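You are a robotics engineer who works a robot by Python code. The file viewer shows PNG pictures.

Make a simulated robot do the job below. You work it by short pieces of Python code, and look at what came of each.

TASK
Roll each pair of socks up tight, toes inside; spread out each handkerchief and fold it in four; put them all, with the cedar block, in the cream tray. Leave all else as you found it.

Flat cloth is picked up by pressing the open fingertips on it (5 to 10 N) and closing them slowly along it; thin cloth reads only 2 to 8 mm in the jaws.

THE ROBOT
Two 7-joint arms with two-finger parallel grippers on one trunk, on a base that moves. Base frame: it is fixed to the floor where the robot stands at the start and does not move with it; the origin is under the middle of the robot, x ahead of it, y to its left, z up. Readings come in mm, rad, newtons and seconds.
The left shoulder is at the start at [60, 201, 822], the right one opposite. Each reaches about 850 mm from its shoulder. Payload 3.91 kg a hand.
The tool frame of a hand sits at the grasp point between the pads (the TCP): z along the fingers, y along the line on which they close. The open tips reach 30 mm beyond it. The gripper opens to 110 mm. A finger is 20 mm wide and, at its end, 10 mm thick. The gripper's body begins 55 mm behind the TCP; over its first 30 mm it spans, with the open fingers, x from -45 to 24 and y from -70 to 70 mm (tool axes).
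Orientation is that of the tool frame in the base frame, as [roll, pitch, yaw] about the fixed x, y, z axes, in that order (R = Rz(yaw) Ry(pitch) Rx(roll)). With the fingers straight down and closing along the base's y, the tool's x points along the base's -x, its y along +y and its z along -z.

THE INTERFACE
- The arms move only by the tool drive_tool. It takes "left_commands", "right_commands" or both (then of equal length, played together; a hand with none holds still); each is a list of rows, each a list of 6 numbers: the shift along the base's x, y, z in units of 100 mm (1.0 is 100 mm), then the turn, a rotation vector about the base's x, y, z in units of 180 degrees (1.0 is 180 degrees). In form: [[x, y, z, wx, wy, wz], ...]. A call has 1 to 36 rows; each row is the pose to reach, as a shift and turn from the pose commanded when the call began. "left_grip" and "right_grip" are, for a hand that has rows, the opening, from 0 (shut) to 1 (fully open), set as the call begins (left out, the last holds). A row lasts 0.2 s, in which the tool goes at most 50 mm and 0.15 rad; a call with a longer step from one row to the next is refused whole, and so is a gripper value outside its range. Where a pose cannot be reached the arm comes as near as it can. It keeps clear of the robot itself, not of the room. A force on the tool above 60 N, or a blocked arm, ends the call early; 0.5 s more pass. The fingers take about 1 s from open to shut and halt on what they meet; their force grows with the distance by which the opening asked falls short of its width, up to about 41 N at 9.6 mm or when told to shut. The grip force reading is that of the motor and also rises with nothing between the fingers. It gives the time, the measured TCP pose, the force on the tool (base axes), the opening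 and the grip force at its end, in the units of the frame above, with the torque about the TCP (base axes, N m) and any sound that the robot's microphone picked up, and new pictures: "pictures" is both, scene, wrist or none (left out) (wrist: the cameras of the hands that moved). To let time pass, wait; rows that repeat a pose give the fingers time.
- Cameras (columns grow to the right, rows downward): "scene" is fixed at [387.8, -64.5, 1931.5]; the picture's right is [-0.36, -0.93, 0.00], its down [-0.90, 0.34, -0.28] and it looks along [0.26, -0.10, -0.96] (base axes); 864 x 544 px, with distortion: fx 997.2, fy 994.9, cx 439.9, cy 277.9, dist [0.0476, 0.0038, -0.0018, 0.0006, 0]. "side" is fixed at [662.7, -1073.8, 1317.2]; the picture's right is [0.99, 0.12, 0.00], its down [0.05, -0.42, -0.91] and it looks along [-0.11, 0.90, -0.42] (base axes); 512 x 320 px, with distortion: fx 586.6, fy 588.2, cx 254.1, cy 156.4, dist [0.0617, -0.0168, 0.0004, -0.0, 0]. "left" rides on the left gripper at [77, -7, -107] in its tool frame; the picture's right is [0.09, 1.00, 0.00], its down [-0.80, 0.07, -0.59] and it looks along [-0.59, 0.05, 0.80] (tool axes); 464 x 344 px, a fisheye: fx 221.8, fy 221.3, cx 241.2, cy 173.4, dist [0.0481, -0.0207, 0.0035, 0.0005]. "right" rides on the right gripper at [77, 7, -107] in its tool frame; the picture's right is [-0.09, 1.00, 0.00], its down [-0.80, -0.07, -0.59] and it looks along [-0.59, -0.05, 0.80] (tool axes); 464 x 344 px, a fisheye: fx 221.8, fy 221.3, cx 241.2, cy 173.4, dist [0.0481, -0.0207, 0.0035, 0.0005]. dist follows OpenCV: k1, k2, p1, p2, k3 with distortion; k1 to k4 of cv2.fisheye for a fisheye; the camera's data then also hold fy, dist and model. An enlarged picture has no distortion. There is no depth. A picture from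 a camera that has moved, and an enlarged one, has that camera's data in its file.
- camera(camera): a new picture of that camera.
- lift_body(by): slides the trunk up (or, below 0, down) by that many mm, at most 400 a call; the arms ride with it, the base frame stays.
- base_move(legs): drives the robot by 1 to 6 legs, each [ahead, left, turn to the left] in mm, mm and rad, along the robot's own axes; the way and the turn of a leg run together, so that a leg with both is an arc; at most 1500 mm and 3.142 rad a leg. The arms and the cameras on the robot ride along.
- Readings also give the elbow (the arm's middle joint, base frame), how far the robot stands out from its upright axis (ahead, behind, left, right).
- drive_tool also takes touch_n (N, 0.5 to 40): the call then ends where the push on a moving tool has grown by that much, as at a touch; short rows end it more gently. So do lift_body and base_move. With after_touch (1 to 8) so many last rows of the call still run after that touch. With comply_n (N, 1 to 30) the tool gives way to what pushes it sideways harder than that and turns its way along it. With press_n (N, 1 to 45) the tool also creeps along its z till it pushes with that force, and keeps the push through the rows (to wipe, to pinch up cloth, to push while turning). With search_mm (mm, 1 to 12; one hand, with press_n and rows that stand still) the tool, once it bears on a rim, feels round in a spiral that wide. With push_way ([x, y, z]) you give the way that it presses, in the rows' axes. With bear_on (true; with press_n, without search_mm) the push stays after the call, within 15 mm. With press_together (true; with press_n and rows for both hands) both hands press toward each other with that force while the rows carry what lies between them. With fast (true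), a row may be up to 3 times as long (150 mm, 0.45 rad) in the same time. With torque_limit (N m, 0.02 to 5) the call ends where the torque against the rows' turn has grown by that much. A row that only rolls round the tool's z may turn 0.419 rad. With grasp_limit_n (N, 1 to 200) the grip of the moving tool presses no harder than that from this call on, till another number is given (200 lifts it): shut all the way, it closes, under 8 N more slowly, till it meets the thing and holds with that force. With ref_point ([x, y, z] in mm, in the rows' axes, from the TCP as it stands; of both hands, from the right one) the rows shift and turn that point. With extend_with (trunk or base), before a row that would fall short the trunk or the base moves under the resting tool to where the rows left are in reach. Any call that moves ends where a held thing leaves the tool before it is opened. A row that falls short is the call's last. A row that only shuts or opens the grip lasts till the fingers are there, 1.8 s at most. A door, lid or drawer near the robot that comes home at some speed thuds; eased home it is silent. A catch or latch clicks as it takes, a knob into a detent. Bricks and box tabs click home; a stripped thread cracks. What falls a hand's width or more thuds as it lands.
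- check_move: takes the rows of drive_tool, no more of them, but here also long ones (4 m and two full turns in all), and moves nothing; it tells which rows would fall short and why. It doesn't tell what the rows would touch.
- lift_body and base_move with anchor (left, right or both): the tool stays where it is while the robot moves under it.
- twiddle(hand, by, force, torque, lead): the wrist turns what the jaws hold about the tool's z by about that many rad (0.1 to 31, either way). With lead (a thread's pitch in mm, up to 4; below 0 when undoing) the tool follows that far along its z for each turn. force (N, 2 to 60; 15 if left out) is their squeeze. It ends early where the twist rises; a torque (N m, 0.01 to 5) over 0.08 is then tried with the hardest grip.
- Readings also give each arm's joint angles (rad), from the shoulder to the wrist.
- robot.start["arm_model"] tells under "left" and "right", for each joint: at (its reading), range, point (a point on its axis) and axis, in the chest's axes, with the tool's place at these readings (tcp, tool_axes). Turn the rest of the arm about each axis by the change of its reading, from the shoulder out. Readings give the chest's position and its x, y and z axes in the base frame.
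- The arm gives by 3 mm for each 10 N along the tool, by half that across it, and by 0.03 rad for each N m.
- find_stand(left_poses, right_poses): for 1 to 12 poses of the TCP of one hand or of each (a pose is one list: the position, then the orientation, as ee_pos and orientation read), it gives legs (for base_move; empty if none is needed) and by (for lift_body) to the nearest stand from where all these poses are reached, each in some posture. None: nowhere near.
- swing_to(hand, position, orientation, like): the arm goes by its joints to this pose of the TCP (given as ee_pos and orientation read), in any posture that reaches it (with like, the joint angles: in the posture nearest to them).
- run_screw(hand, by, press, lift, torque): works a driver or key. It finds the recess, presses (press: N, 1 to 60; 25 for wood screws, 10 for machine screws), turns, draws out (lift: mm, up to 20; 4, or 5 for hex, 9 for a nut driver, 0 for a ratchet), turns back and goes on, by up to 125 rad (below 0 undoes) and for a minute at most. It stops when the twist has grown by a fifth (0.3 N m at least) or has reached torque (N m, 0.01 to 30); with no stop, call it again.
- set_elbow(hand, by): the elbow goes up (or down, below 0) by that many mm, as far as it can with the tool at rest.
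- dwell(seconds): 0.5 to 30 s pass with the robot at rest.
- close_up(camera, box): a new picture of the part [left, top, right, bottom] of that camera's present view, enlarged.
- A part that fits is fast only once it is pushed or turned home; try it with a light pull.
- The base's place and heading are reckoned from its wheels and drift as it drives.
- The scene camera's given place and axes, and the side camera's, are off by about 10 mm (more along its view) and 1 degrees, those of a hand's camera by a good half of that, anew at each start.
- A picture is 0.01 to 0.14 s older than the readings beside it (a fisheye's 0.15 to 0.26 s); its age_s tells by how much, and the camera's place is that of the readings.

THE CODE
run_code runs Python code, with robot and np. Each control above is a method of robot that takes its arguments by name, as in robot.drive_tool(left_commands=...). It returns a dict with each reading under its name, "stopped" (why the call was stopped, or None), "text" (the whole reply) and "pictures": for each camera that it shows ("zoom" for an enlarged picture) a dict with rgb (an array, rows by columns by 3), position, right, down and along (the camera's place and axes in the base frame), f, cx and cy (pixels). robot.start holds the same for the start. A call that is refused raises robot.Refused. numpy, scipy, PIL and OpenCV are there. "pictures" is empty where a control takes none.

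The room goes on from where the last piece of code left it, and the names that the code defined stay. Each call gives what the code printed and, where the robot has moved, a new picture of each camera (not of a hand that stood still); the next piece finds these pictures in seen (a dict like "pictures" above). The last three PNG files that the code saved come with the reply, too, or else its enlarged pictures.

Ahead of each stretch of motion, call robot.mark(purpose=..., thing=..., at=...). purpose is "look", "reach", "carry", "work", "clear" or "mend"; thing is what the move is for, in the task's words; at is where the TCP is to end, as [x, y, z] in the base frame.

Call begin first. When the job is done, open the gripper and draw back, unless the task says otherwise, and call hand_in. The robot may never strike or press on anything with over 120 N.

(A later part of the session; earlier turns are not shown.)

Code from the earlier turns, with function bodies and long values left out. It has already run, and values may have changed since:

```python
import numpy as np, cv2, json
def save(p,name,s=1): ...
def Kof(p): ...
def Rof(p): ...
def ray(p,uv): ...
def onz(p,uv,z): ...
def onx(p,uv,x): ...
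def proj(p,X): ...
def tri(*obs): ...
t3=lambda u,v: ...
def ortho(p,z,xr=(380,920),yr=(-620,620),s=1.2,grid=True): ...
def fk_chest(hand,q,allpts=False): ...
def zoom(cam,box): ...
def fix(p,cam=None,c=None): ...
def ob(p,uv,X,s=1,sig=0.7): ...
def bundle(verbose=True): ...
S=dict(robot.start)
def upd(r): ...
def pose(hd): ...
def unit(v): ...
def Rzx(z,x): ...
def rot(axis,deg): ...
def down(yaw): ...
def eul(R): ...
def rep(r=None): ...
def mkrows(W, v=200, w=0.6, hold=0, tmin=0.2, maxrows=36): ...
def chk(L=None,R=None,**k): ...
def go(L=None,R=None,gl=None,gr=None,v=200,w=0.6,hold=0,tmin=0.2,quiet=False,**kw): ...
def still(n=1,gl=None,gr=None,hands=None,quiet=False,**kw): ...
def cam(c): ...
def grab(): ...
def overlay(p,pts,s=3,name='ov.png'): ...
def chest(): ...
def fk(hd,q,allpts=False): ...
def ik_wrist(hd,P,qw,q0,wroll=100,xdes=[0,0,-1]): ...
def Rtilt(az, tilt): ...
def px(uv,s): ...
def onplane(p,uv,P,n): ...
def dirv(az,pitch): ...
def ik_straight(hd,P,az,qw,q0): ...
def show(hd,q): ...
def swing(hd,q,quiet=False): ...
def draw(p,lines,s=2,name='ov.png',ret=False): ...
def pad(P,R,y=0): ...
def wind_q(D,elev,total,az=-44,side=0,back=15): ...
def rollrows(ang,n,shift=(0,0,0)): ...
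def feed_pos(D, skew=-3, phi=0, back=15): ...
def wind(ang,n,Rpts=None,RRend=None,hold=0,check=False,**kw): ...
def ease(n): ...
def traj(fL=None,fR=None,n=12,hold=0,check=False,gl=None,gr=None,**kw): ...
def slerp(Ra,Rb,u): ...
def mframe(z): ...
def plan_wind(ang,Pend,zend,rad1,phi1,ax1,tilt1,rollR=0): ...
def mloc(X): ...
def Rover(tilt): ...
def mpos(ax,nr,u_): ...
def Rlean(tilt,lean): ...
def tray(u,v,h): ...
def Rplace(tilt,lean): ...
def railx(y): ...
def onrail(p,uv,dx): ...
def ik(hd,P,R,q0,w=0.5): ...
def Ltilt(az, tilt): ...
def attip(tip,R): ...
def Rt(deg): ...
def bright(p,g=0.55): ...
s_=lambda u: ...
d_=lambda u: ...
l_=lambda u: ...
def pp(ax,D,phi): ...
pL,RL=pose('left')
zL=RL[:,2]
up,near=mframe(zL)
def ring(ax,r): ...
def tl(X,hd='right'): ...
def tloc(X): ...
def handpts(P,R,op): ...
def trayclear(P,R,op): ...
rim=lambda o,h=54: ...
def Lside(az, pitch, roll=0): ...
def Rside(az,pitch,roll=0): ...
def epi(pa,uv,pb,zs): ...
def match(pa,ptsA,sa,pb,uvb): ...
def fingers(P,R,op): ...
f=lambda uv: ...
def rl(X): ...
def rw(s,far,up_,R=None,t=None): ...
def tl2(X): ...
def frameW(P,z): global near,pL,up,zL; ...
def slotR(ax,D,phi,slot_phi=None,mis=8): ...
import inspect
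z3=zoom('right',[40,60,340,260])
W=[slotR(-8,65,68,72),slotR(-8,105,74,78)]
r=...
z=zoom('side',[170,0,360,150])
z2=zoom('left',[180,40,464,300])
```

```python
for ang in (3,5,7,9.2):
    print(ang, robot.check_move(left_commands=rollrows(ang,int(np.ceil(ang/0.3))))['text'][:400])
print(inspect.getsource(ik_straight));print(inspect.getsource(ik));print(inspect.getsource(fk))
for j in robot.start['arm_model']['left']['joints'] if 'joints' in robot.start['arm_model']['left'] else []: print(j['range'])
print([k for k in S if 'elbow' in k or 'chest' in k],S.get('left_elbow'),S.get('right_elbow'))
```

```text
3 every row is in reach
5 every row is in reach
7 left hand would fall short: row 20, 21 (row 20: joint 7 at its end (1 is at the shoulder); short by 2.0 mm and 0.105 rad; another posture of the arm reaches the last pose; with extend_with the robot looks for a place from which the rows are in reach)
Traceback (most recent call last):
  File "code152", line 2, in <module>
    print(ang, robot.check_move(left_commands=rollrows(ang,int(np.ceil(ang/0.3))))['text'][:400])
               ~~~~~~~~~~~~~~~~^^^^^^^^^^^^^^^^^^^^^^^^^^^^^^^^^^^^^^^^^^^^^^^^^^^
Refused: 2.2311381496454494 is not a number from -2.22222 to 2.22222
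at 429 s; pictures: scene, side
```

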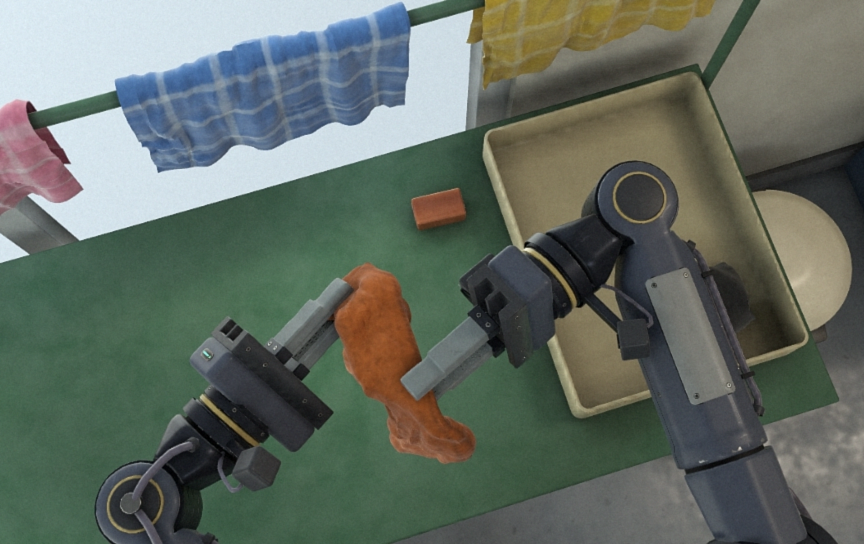

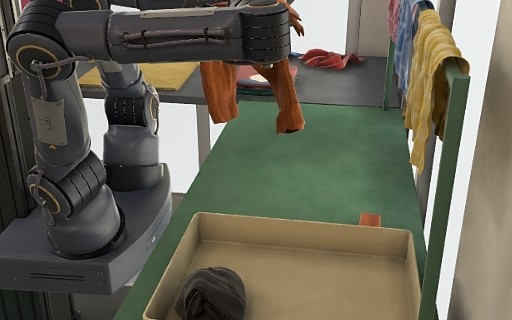

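```python
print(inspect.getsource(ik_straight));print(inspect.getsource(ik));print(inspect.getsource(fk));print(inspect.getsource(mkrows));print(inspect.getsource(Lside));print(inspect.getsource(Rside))
am=robot.start['arm_model']['left'];print(type(am),list(am.keys()) if isinstance(am,dict) else len(am))
print(am)
print([(k,S[k]) for k in S if 'elbow' in k or 'chest' in k])
print(robot.check_move(left_commands=rollrows(7.8,26))['text'][:400])
```

```text
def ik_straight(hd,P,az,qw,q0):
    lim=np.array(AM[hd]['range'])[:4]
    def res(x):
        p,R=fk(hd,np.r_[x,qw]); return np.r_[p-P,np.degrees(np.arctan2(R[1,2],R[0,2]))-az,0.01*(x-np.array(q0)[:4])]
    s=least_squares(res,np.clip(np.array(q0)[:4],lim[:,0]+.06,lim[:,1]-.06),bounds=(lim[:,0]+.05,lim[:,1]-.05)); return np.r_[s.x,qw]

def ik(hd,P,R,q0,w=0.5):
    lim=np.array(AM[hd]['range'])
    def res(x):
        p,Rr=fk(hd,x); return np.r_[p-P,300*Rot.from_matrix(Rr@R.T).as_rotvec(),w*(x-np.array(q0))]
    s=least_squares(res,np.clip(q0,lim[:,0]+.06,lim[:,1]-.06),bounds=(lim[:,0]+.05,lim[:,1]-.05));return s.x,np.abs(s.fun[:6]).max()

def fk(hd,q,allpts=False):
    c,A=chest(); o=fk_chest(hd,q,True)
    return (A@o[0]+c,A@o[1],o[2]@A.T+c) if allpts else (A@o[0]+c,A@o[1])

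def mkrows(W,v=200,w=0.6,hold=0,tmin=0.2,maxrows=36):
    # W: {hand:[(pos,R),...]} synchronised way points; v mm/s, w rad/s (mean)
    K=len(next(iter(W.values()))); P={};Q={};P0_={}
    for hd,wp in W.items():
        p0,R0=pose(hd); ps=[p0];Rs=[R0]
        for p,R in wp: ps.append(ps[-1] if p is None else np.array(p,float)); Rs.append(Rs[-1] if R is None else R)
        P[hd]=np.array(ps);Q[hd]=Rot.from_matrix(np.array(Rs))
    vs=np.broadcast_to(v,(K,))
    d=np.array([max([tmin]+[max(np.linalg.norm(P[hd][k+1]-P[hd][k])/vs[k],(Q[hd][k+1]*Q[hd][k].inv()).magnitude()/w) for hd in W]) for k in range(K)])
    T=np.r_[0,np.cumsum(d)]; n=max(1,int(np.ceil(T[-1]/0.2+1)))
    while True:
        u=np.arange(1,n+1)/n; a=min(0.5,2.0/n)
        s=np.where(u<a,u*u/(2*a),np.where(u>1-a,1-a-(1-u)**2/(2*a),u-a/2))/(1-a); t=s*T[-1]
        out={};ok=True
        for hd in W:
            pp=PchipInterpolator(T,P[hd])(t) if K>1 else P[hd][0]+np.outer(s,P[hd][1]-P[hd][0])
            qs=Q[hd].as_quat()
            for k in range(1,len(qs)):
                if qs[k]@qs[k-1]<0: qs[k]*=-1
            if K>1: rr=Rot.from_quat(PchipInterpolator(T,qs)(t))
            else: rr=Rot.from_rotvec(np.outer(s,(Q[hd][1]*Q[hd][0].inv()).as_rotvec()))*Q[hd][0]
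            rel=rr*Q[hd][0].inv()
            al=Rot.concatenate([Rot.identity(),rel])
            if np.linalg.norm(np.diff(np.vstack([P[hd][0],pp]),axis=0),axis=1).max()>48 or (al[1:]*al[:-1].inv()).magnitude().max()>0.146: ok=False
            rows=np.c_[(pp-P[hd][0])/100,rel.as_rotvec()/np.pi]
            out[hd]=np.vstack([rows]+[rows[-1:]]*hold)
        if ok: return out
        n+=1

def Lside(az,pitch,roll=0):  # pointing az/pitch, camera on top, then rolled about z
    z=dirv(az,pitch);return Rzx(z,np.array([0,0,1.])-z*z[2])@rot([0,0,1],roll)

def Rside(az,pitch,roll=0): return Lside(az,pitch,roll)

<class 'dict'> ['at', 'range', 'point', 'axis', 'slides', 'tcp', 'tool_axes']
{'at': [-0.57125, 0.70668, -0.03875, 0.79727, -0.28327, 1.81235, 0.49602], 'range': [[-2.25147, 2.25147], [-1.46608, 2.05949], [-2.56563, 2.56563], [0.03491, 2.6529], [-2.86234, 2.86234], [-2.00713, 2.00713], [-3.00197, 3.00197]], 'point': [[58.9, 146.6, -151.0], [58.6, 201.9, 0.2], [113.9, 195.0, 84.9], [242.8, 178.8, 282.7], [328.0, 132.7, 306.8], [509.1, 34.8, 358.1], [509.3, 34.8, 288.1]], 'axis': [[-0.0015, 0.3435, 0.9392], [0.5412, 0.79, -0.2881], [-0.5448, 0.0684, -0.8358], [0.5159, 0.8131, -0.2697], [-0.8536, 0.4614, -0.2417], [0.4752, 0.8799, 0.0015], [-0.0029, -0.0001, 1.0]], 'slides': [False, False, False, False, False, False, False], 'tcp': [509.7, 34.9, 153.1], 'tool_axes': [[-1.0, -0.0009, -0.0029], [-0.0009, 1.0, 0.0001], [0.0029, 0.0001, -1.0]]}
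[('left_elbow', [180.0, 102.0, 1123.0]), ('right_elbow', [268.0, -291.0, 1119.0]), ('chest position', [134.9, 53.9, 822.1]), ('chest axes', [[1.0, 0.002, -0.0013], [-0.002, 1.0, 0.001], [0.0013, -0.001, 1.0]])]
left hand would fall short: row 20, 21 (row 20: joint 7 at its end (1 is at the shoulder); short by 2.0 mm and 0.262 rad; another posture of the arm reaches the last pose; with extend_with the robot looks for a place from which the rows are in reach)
at 429 s; pictures: scene, side
```

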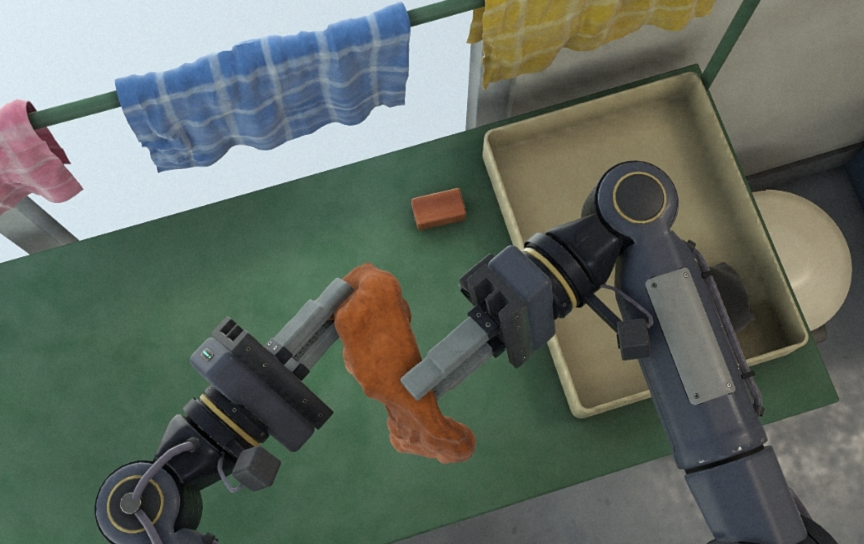

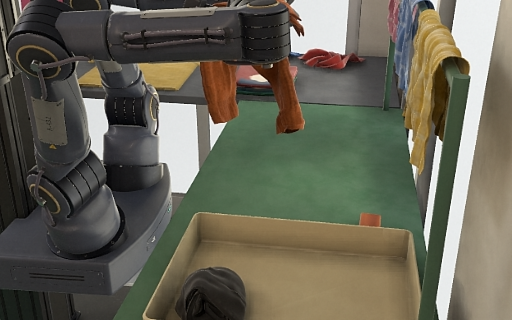

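```python
pR,RR=pose('right')
C=np.array([590,-40,905.])
Rw=Rside(80,-5)
W=[(pR-45*RR[:,2]+np.array([0,0,-25]),slerp(RR,Rw,0.15)),(np.array([550,-185,1000.]),slerp(RR,Rw,0.65)),(C-150*dirv(80,0)+np.array([0,0,10]),Rw)]
r=chk(R=W)
if 'every' in r['text']:
    robot.mark(purpose='mend',thing='orange socks',at=W[-1][0].tolist())
    go(R=W,gr=100,v=150,hold=3)
    robot.dwell(seconds=1)
    z=zoom('side',[190,0,380,150]);save(z,'a.png',2)
    r=cam('right');save(r,'b.png',2.2)
    z=zoom('scene',[230,200,490,460]);save(z,'c.png',1.2)
```

```text
14 rows: every row is in reach
t=432.4 stop=None
 L p=[590.2, -40.1, 1112.0] z=[0.48, -0.87, 0.0] x=[-0.62, -0.34, 0.71] F=[1.0, 0.5, -0.3] open=4.3 gf=41.2 q=[-1.63, 0.83, -1.7, 1.7, -1.09, -1.19, -2.39]
 R p=[563.8, -187.0, 914.5] z=[0.17, 0.98, -0.09] x=[0.02, 0.08, 1.0] F=[-1.4, -0.2, -1.1] open=100.0 gf=0.1 q=[0.61, 0.31, 0.12, 1.71, 1.02, 1.62, 0.98]
at 435 s; pictures: scene, right, side, a.png, b.png, c.png
```

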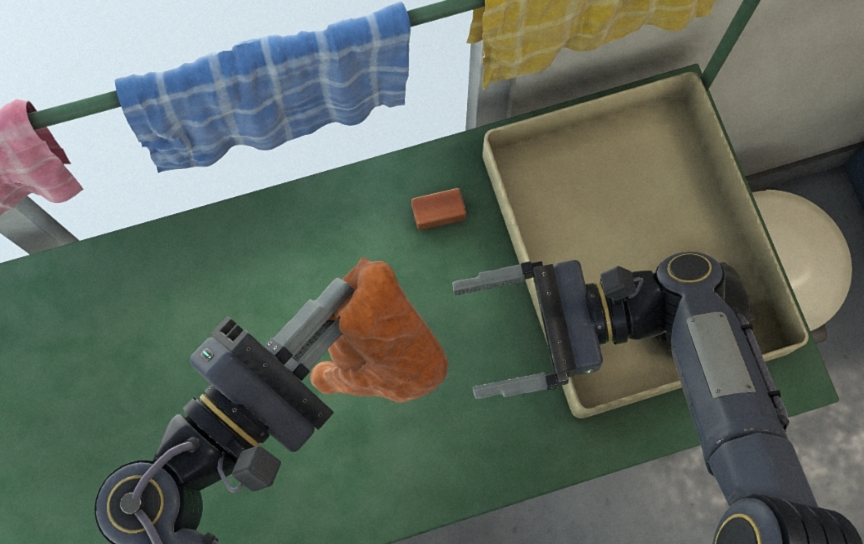

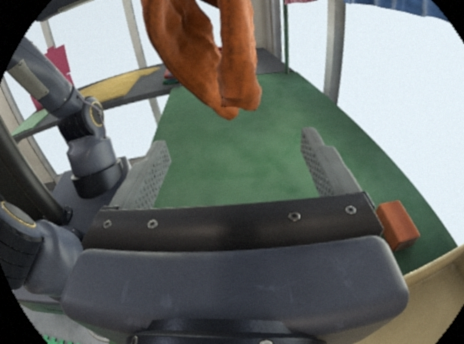

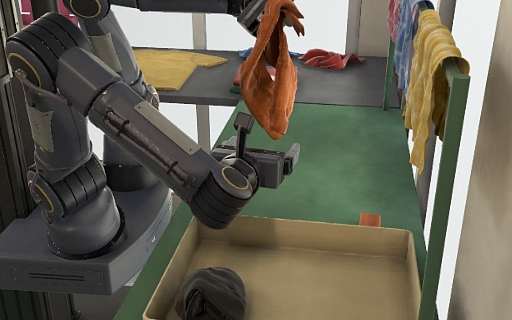

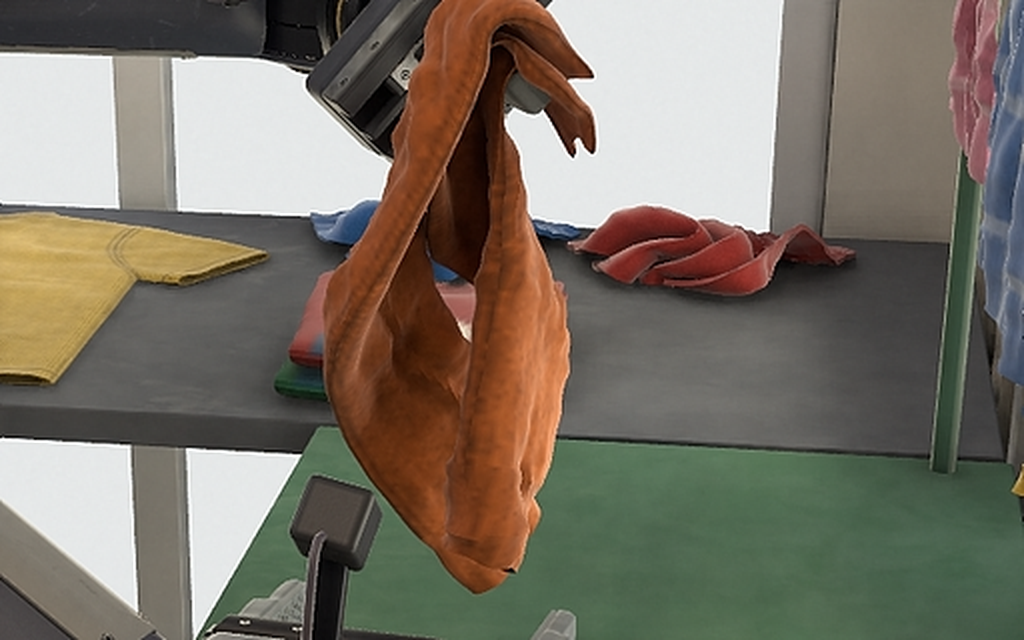

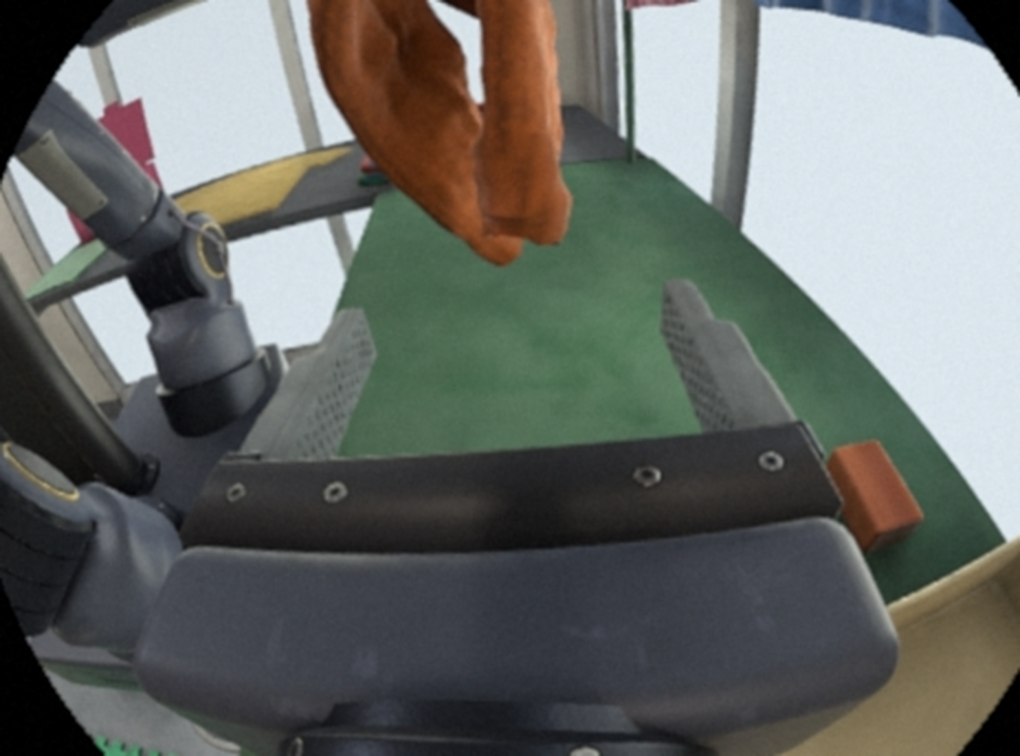

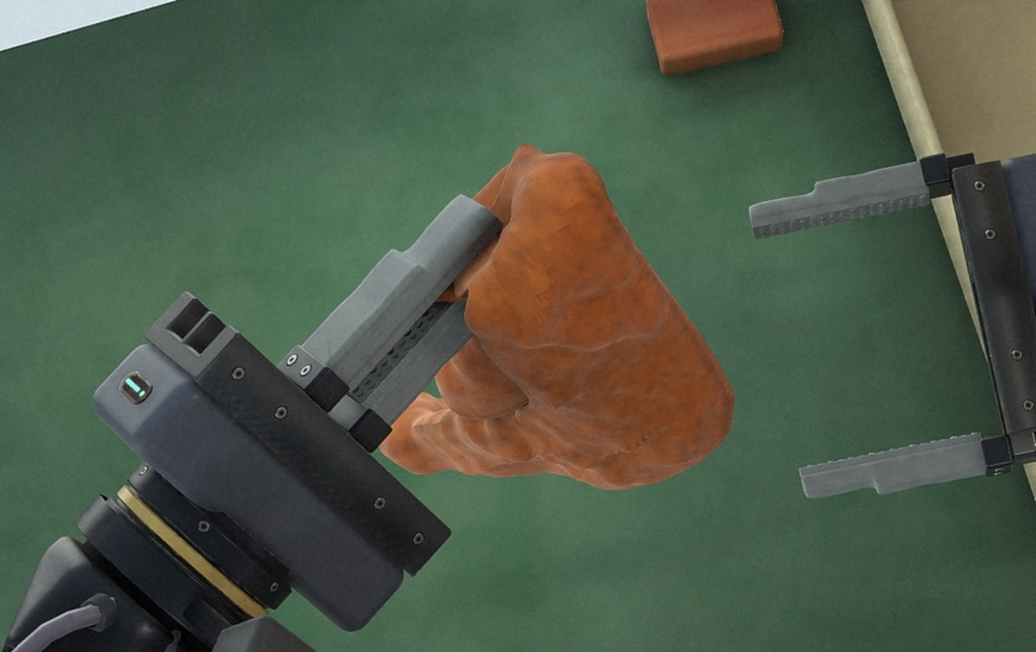

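```python
zs=zoom('side',[225,70,325,150]);save(zs,'a.png',2)
zr=zoom('right',[130,0,300,135]);save(zr,'b.png',2)
print(zs['rgb'].shape,zr['rgb'].shape)
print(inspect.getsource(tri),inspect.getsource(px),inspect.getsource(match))
```

```text
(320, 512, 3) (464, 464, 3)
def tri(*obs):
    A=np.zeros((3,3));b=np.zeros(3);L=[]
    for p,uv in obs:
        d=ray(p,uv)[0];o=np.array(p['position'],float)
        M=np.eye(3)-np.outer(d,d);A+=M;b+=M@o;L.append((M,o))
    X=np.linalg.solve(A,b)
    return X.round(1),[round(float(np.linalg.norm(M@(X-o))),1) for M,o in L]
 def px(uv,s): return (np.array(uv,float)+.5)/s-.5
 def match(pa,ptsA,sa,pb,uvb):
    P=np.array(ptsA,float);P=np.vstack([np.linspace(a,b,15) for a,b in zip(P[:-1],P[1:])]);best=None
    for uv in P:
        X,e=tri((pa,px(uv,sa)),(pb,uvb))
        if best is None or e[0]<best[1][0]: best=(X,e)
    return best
at 436 s; pictures: a.png, b.png
```

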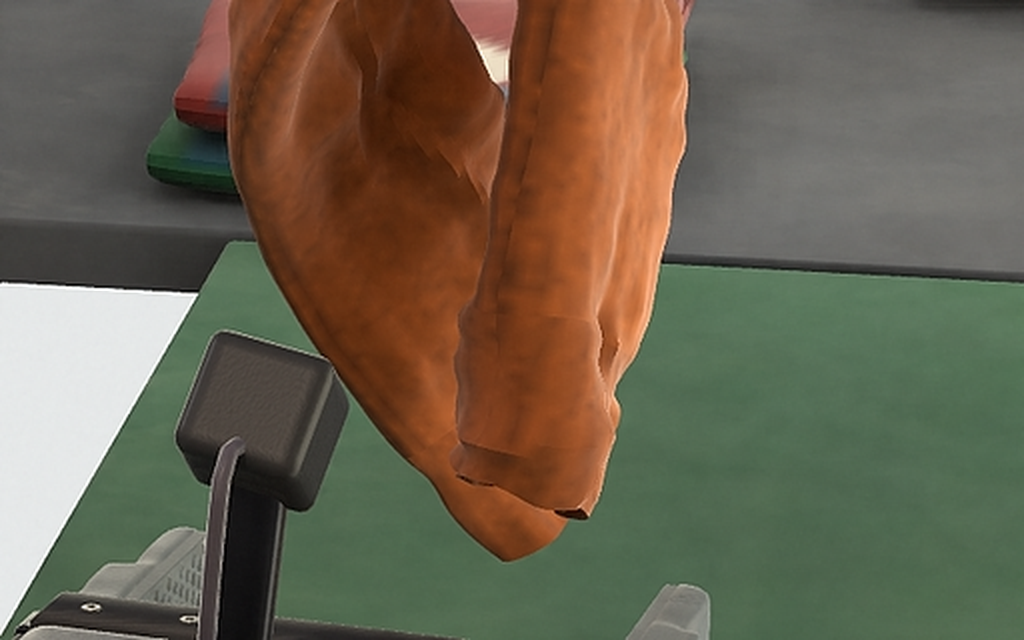

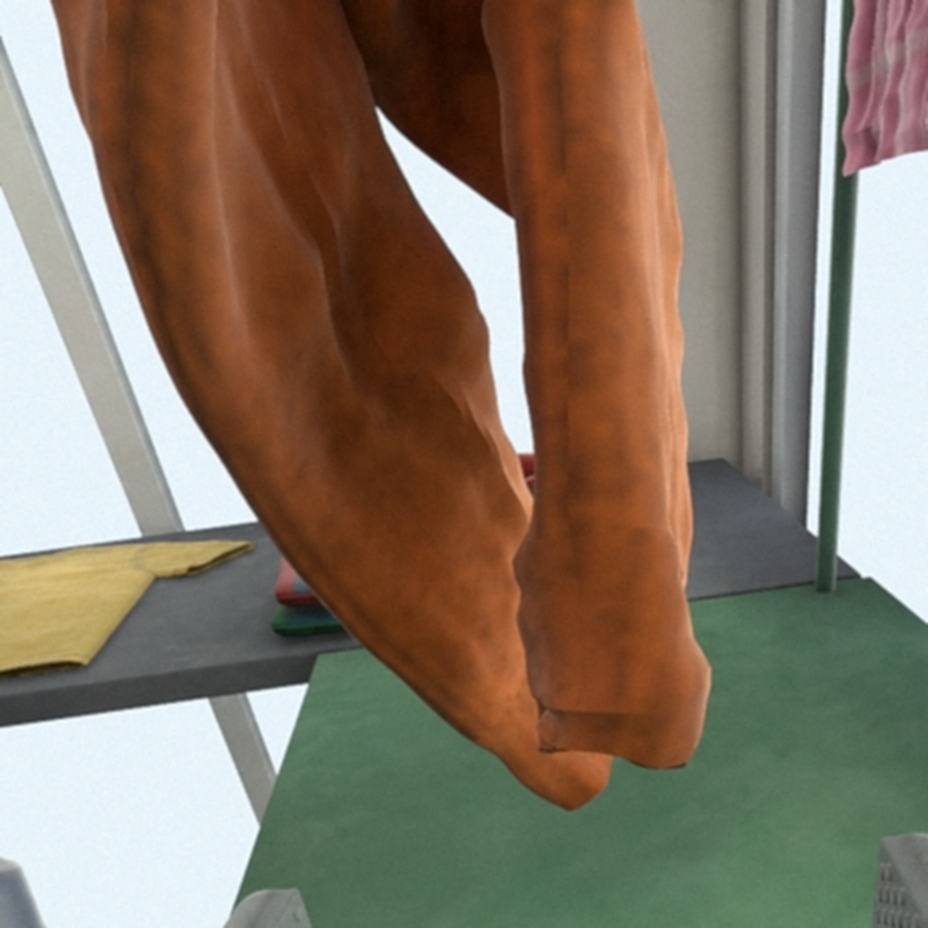

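```python
fs,fr=fix(zs),fix(zr)
for n,(a_,b_) in {'in LL':((455,475),(540,748)),'in LR':((588,517),(685,765)),'out tip':((508,560),(570,808)),'in cuffband R':((598,318),(672,530)),'in cuffband L':((470,308),(528,530)),'out notch':((437,485),(497,753)),'gap bottom':((505,100),(528,490)),'out instep':((420,130),(470,400))}.items():
    X,e=tri((fs,px(a_,2)),(fr,px(b_,2)));print(n,X,e,mloc(X))
zc=zoom('scene',[290,240,470,420]);save(zc,'a.png',1.5)
zl=zoom('left',[200,90,420,260]);save(zl,'b.png',1.8)
zs2=zoom('side',[225,0,325,90]);save(zs2,'c.png',2)
```

```text
in LL [568.  -83.7 909.8] [0.3, 0.3] [  28.   40. -202.]
in LR [600.1 -98.3 906.5] [0.1, 0.1] [  56.   19. -206.]
out tip [576.6 -37.2 868.8] [0.4, 0.4] [  -9.   10. -243.]
in cuffband R [601.1 -94.4 954.5] [0.9, 0.9] [  53.   17. -158.]
in cuffband L [ 572.2 -104.1  959.9] [1.7, 1.7] [  47.   47. -152.]
out notch [557.7 -23.4 883.2] [1.2, 1.2] [ -30.   20. -229.]
gap bottom [575.8  38.7 951.6] [12.4, 12.4] [ -76.  -26. -160.]
out instep [561.5 -54.1 980.2] [5.9, 5.9] [  -1.   32. -132.]
at 436 s; pictures: a.png, b.png, c.png
```

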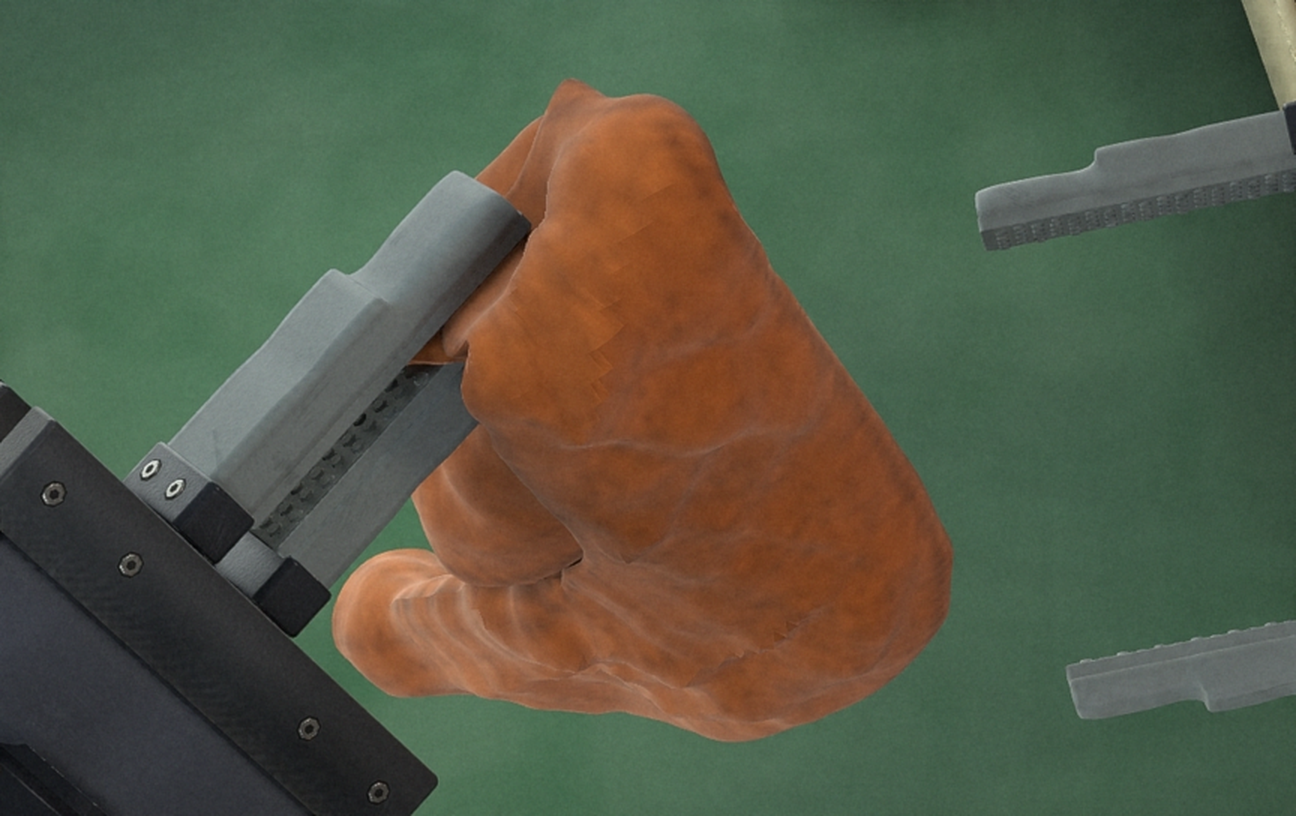

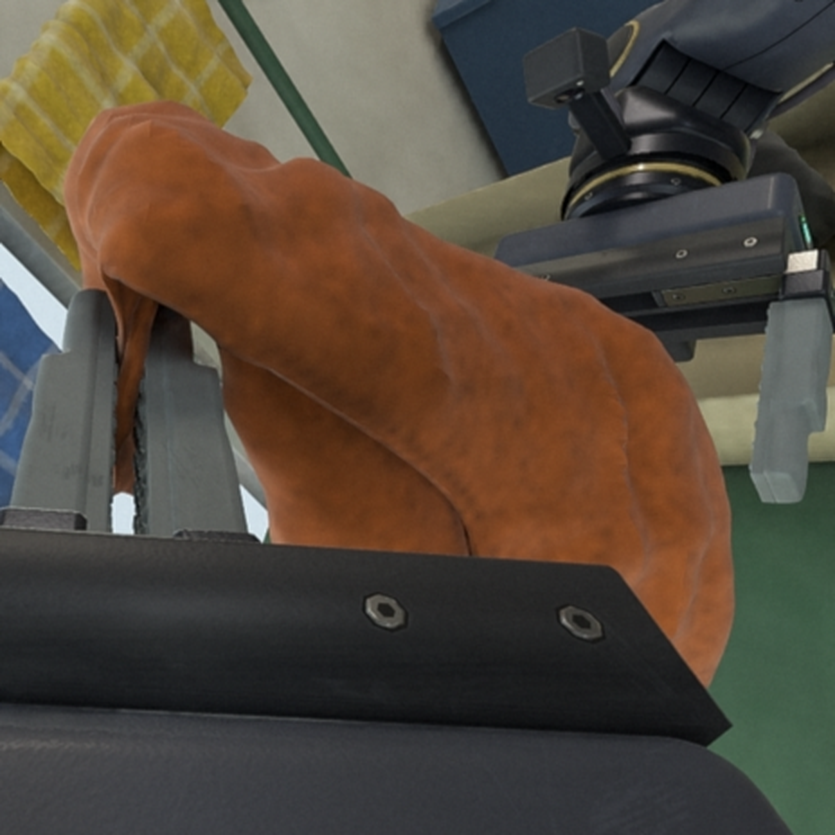

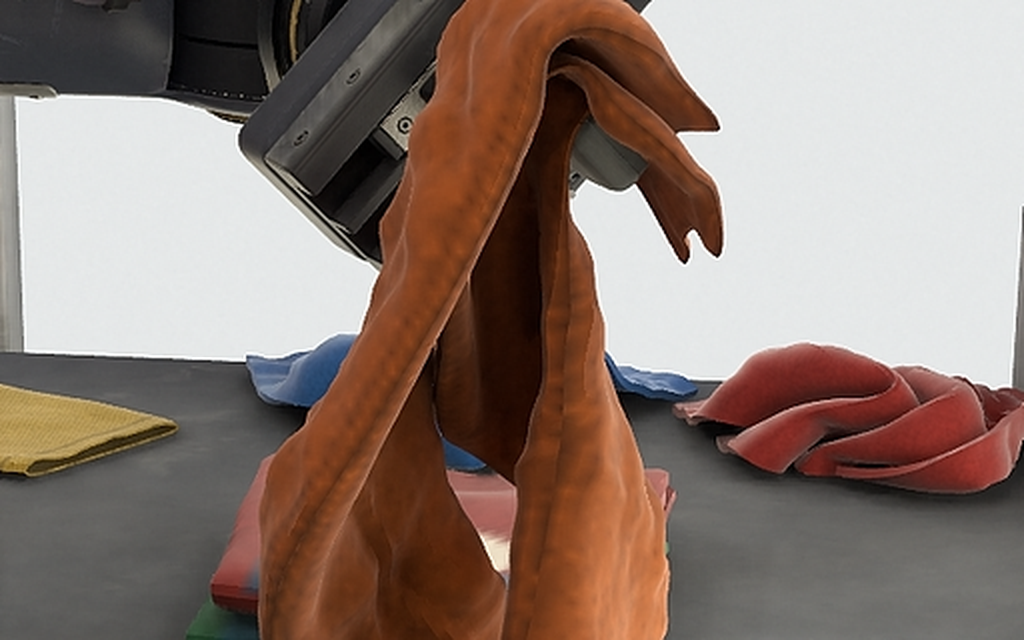

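```python
fc=fix(zc)
for n,uv,z_ in [('cuff end',(335,620),900),('cuff end',(335,620),915),('cuff far side',(400,550),895),('cuff near side',(400,695),895),('heel',(930,620),1020),('leg near',(740,740),975),('in heel',(500,585),1020)]:
    X=onz(fc,px(uv,1.5),z_);X=np.array(X).reshape(-1);print(n,X.round(0),mloc(X))
Rg=Rside(72,-3)
tip=np.array([579,-5,893.])
Pg,_=attip(tip,Rg)
L=fingers(Pg,Rg,60)
ims=[draw(zs,L,1.5,ret=True),draw(zc,L,1,ret=True)]
save(ims[0],'a.png');save(ims[1],'b.png')
draw(zr,L,2,'c.png')
```

```text
cuff end [590.   2. 900.] [ -37.  -20. -212.]
cuff end [587.   1. 915.] [ -38.  -17. -197.]
cuff far side [601. -17. 895.] [ -15.  -21. -217.]
cuff near side [569.  -6. 895.] [ -40.    2. -217.]
heel [ 524. -118. 1020.] [ 36.  96. -92.]
leg near [521. -74. 975.] [  -3.   77. -137.]
in heel [ 560.  -39. 1020.] [-15.  25. -92.]
at 436 s; pictures: a.png, b.png, c.png
```

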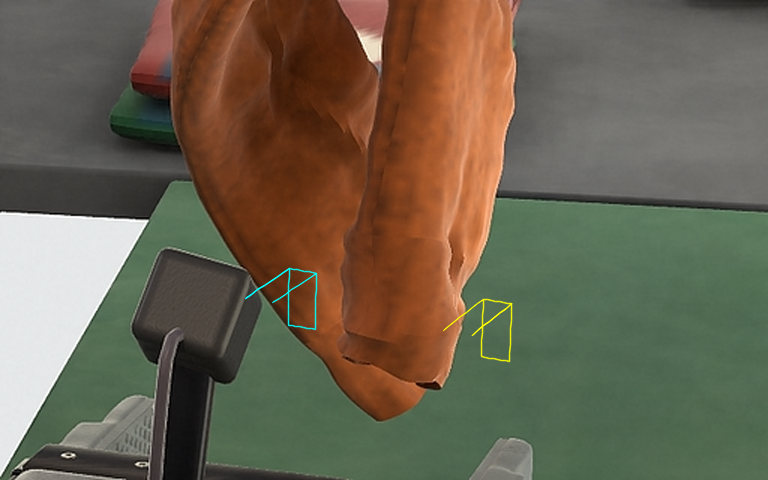

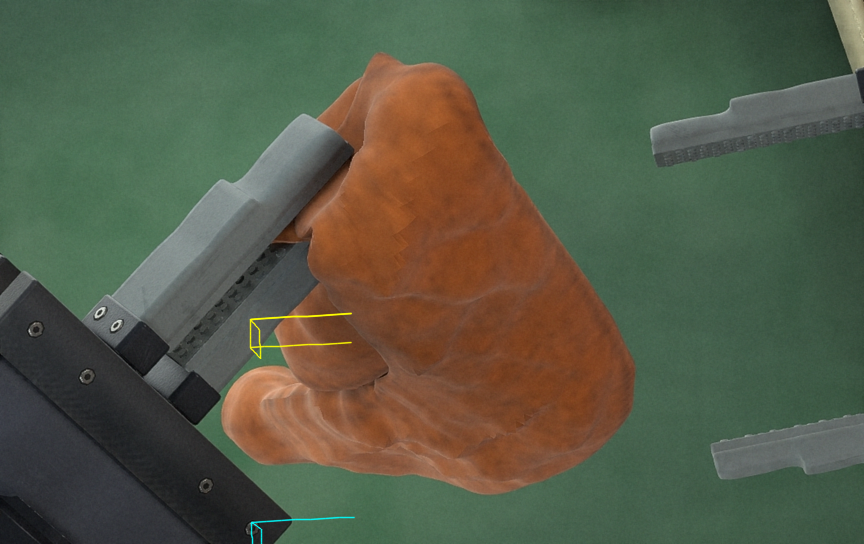

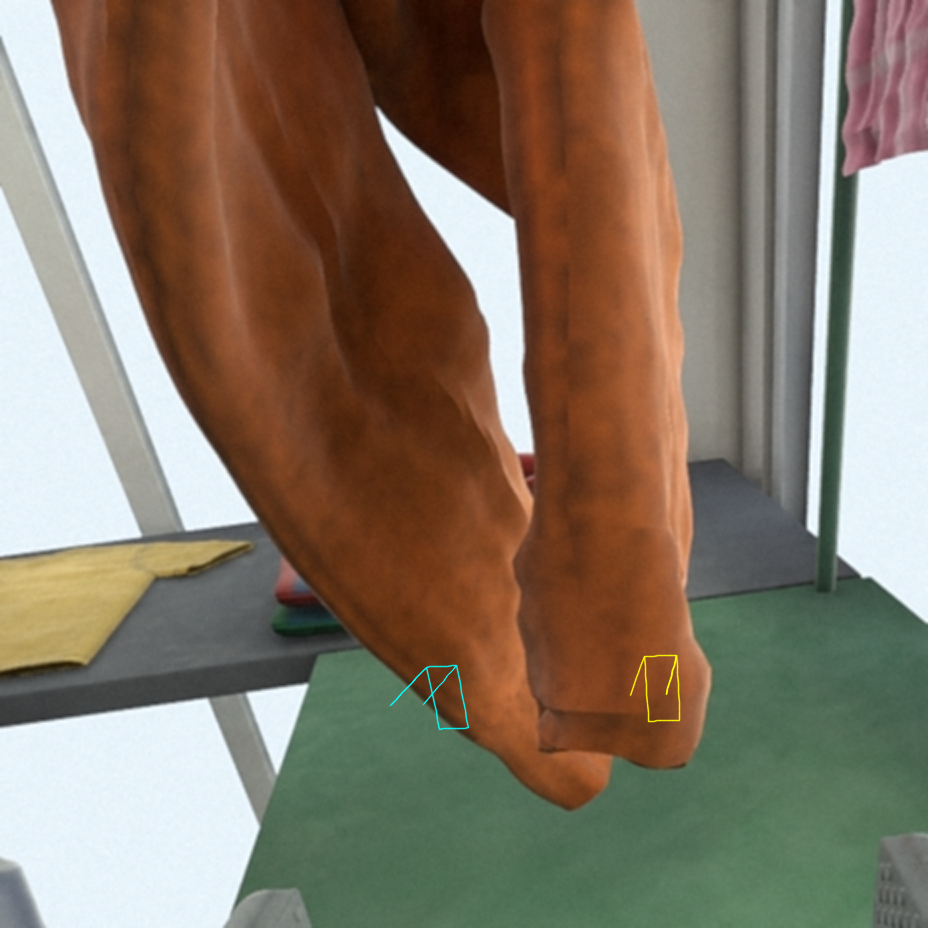

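```python
Rg=Rside(72,-2)
tip=np.array([581,-6,889.])
Pg,_=attip(tip,Rg)
W=[(Pg-95*Rg[:,2]+np.array([0,0,-3]),Rg),(Pg,Rg)]
r=chk(R=W)
if 'every' in r['text']:
    robot.mark(purpose='reach',thing='orange socks',at=Pg.tolist())
    go(R=W,gr=70,v=110,hold=1)
    z=zoom('side',[215,50,355,175]);save(z,'a.png',2)
    r=cam('right');save(r,'b.png',2.2)
```

```text
6 rows: every row is in reach
t=438.0 stop=None
 L p=[590.1, -40.1, 1112.1] z=[0.48, -0.87, 0.0] x=[-0.62, -0.34, 0.71] F=[1.1, 0.7, -0.4] open=4.3 gf=41.0 q=[-1.63, 0.83, -1.7, 1.7, -1.09, -1.19, -2.39]
 R p=[571.3, -34.6, 890.9] z=[0.31, 0.95, -0.04] x=[0.01, 0.03, 1.0] F=[-1.4, -0.5, -1.3] open=70.0 gf=0.0 q=[0.39, 0.3, 0.26, 2.08, 1.39, 1.11, 0.74]
at 438 s; pictures: scene, right, side, a.png, b.png
```

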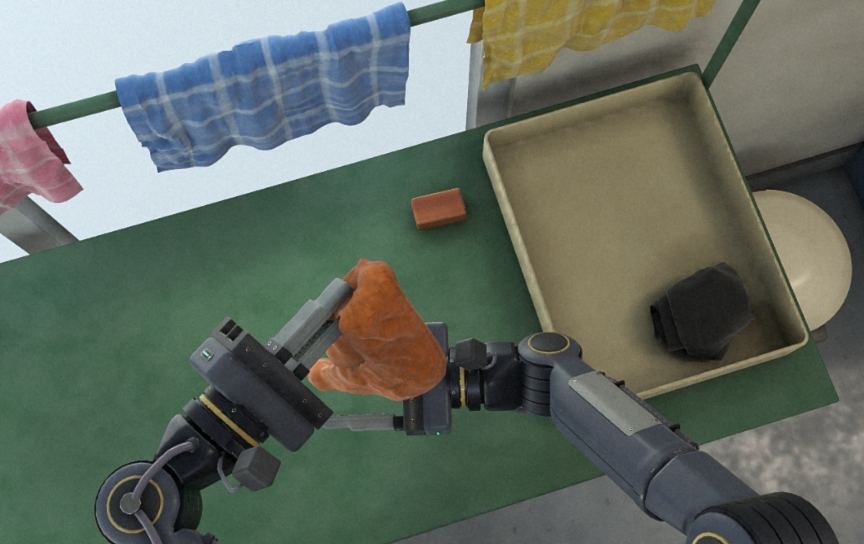

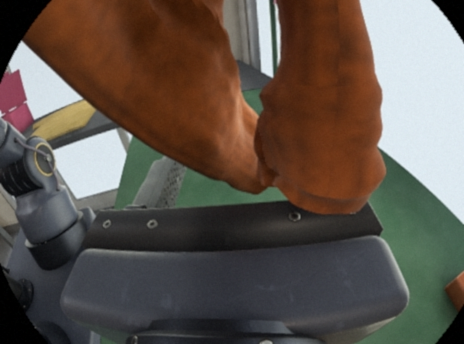

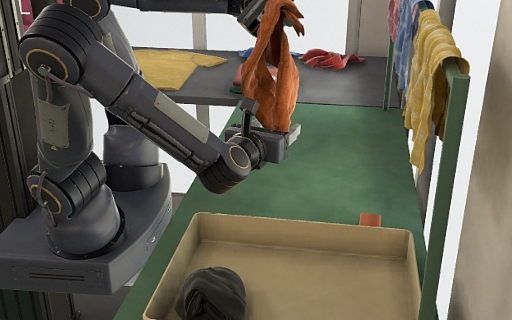

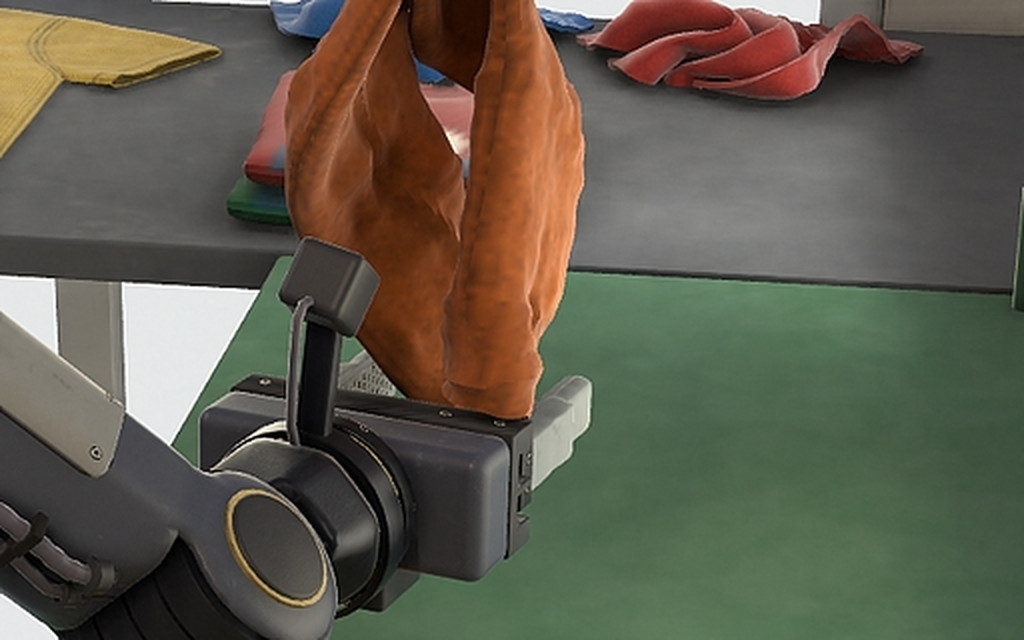

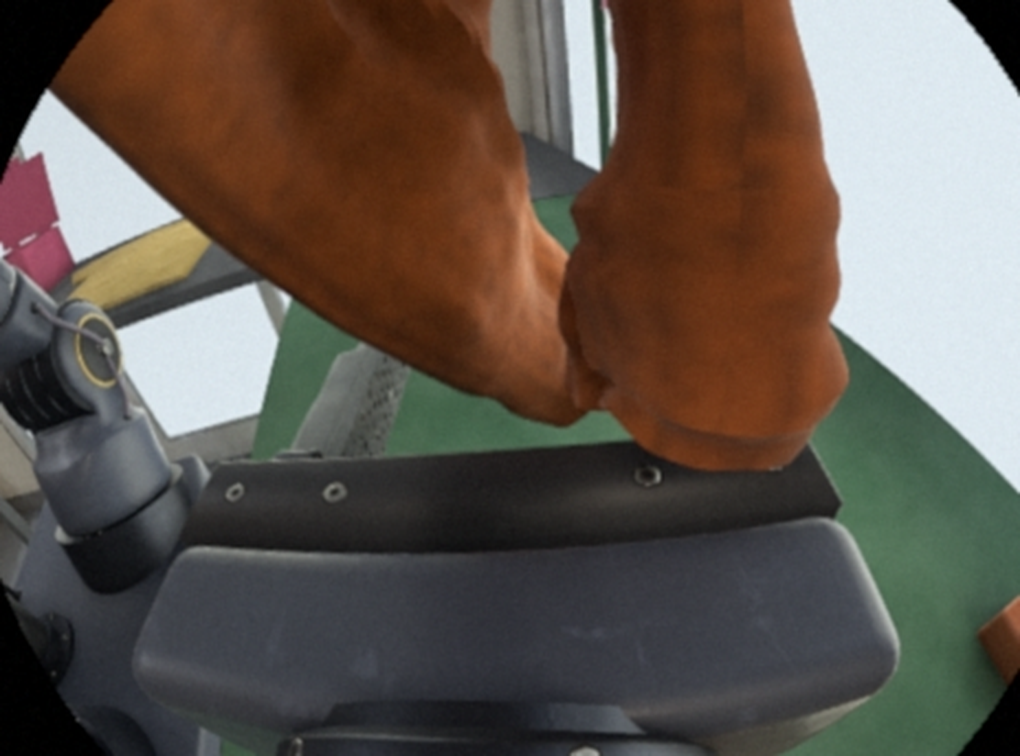

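```python
r2=zoom('right',[140,100,340,230]);save(r2,'a.png',2)
frr=fix(r)
X,e=tri((fs,px((508,560),2)),(fr,px((570,808),2)),(frr,px((572,426),2.2)));print(X,e,tl(X,'right'))
X,e=tri((fs,px((508,560),2)),(frr,px((572,426),2.2)));print(X,e,tl(X,'right'))
X,e=tri((fs,px((437,485),2)),(fr,px((497,753),2)),(frr,px((497,400),2.2)));print(X,e,tl(X,'right'))
zc2=zoom('scene',[290,300,470,450]);P_,R_=pose('right');draw(zc2,fingers(P_,R_,70),1.3,'b.png')
```

```text
[578.3 -53.8 877.6] [1.9, 2.8, 3.6] [-14.  13. -16.]
[579.8 -53.5 877.2] [2.5, 2.5] [-14.  14. -15.]
[560.2 -54.9 896.8] [1.9, 2.7, 1.9] [  5.  -4. -23.]
at 438 s; pictures: a.png, b.png
```

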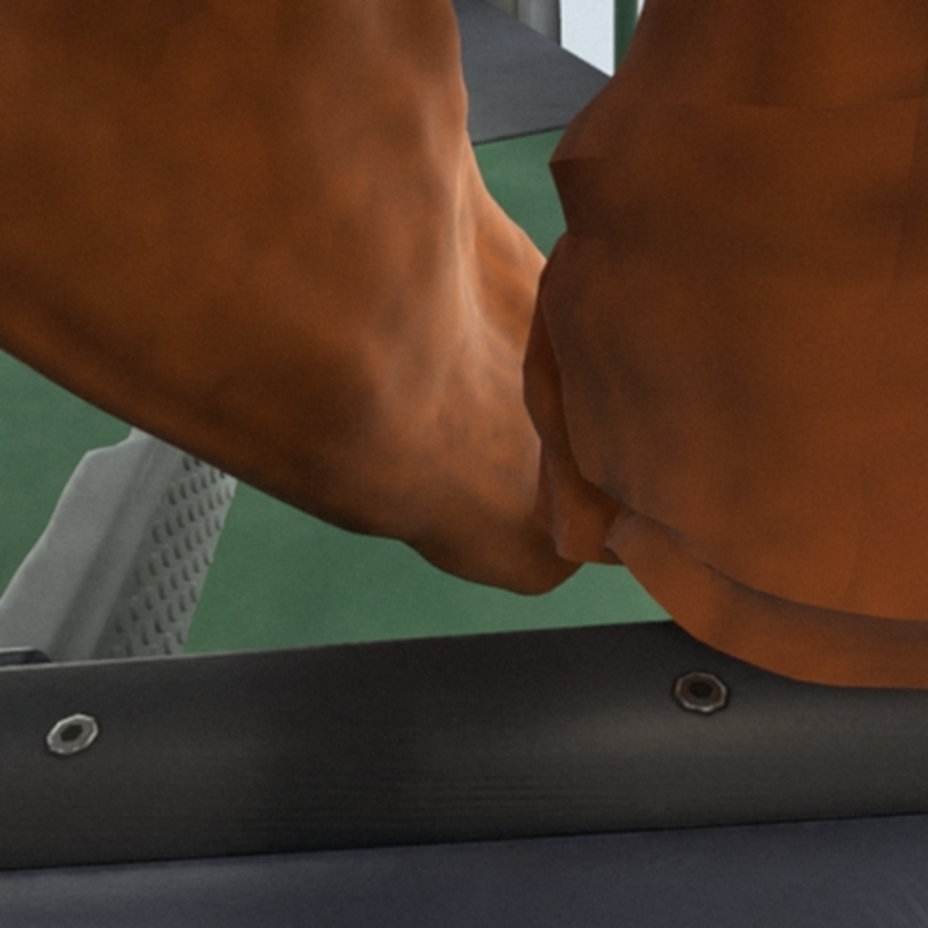

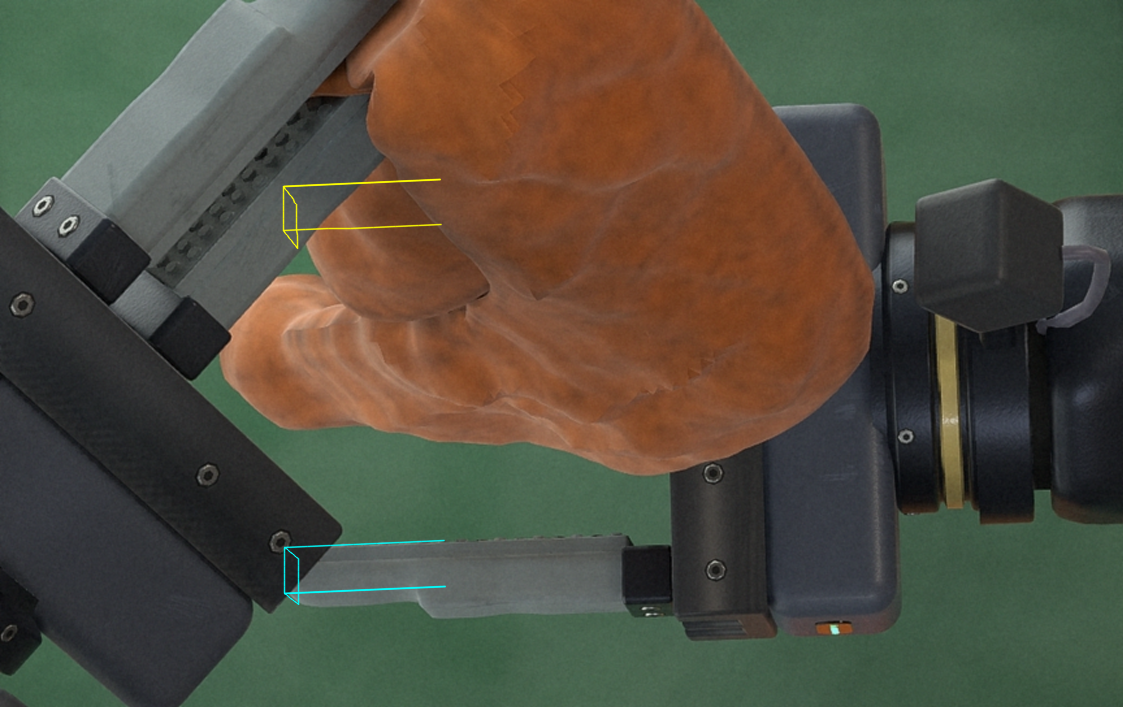

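```python
P_,R_=pose('right')
robot.mark(purpose='reach',thing='orange socks',at=(P_+[3,0,10]).tolist())
go(R=[(P_+np.array([3,0,10]),R_)],gr=0,v=60,hold=4,grasp_limit_n=200)
r=cam('right');save(r,'b.png',2.2)
z=zoom('side',[215,0,375,165]);save(z,'a.png',2)
```

```text
t=439.7 stop=None
 L p=[590.2, -40.1, 1112.1] z=[0.48, -0.87, 0.0] x=[-0.62, -0.34, 0.71] F=[1.1, 0.5, -0.3] open=4.3 gf=41.6 q=[-1.63, 0.83, -1.7, 1.7, -1.09, -1.19, -2.39]
 R p=[574.7, -35.0, 900.4] z=[0.31, 0.95, -0.04] x=[0.01, 0.03, 1.0] F=[-0.8, -0.4, -1.6] open=2.6 gf=41.3 q=[0.38, 0.29, 0.26, 2.05, 1.38, 1.11, 0.77]
at 440 s; pictures: scene, right, side, b.png, a.png
```

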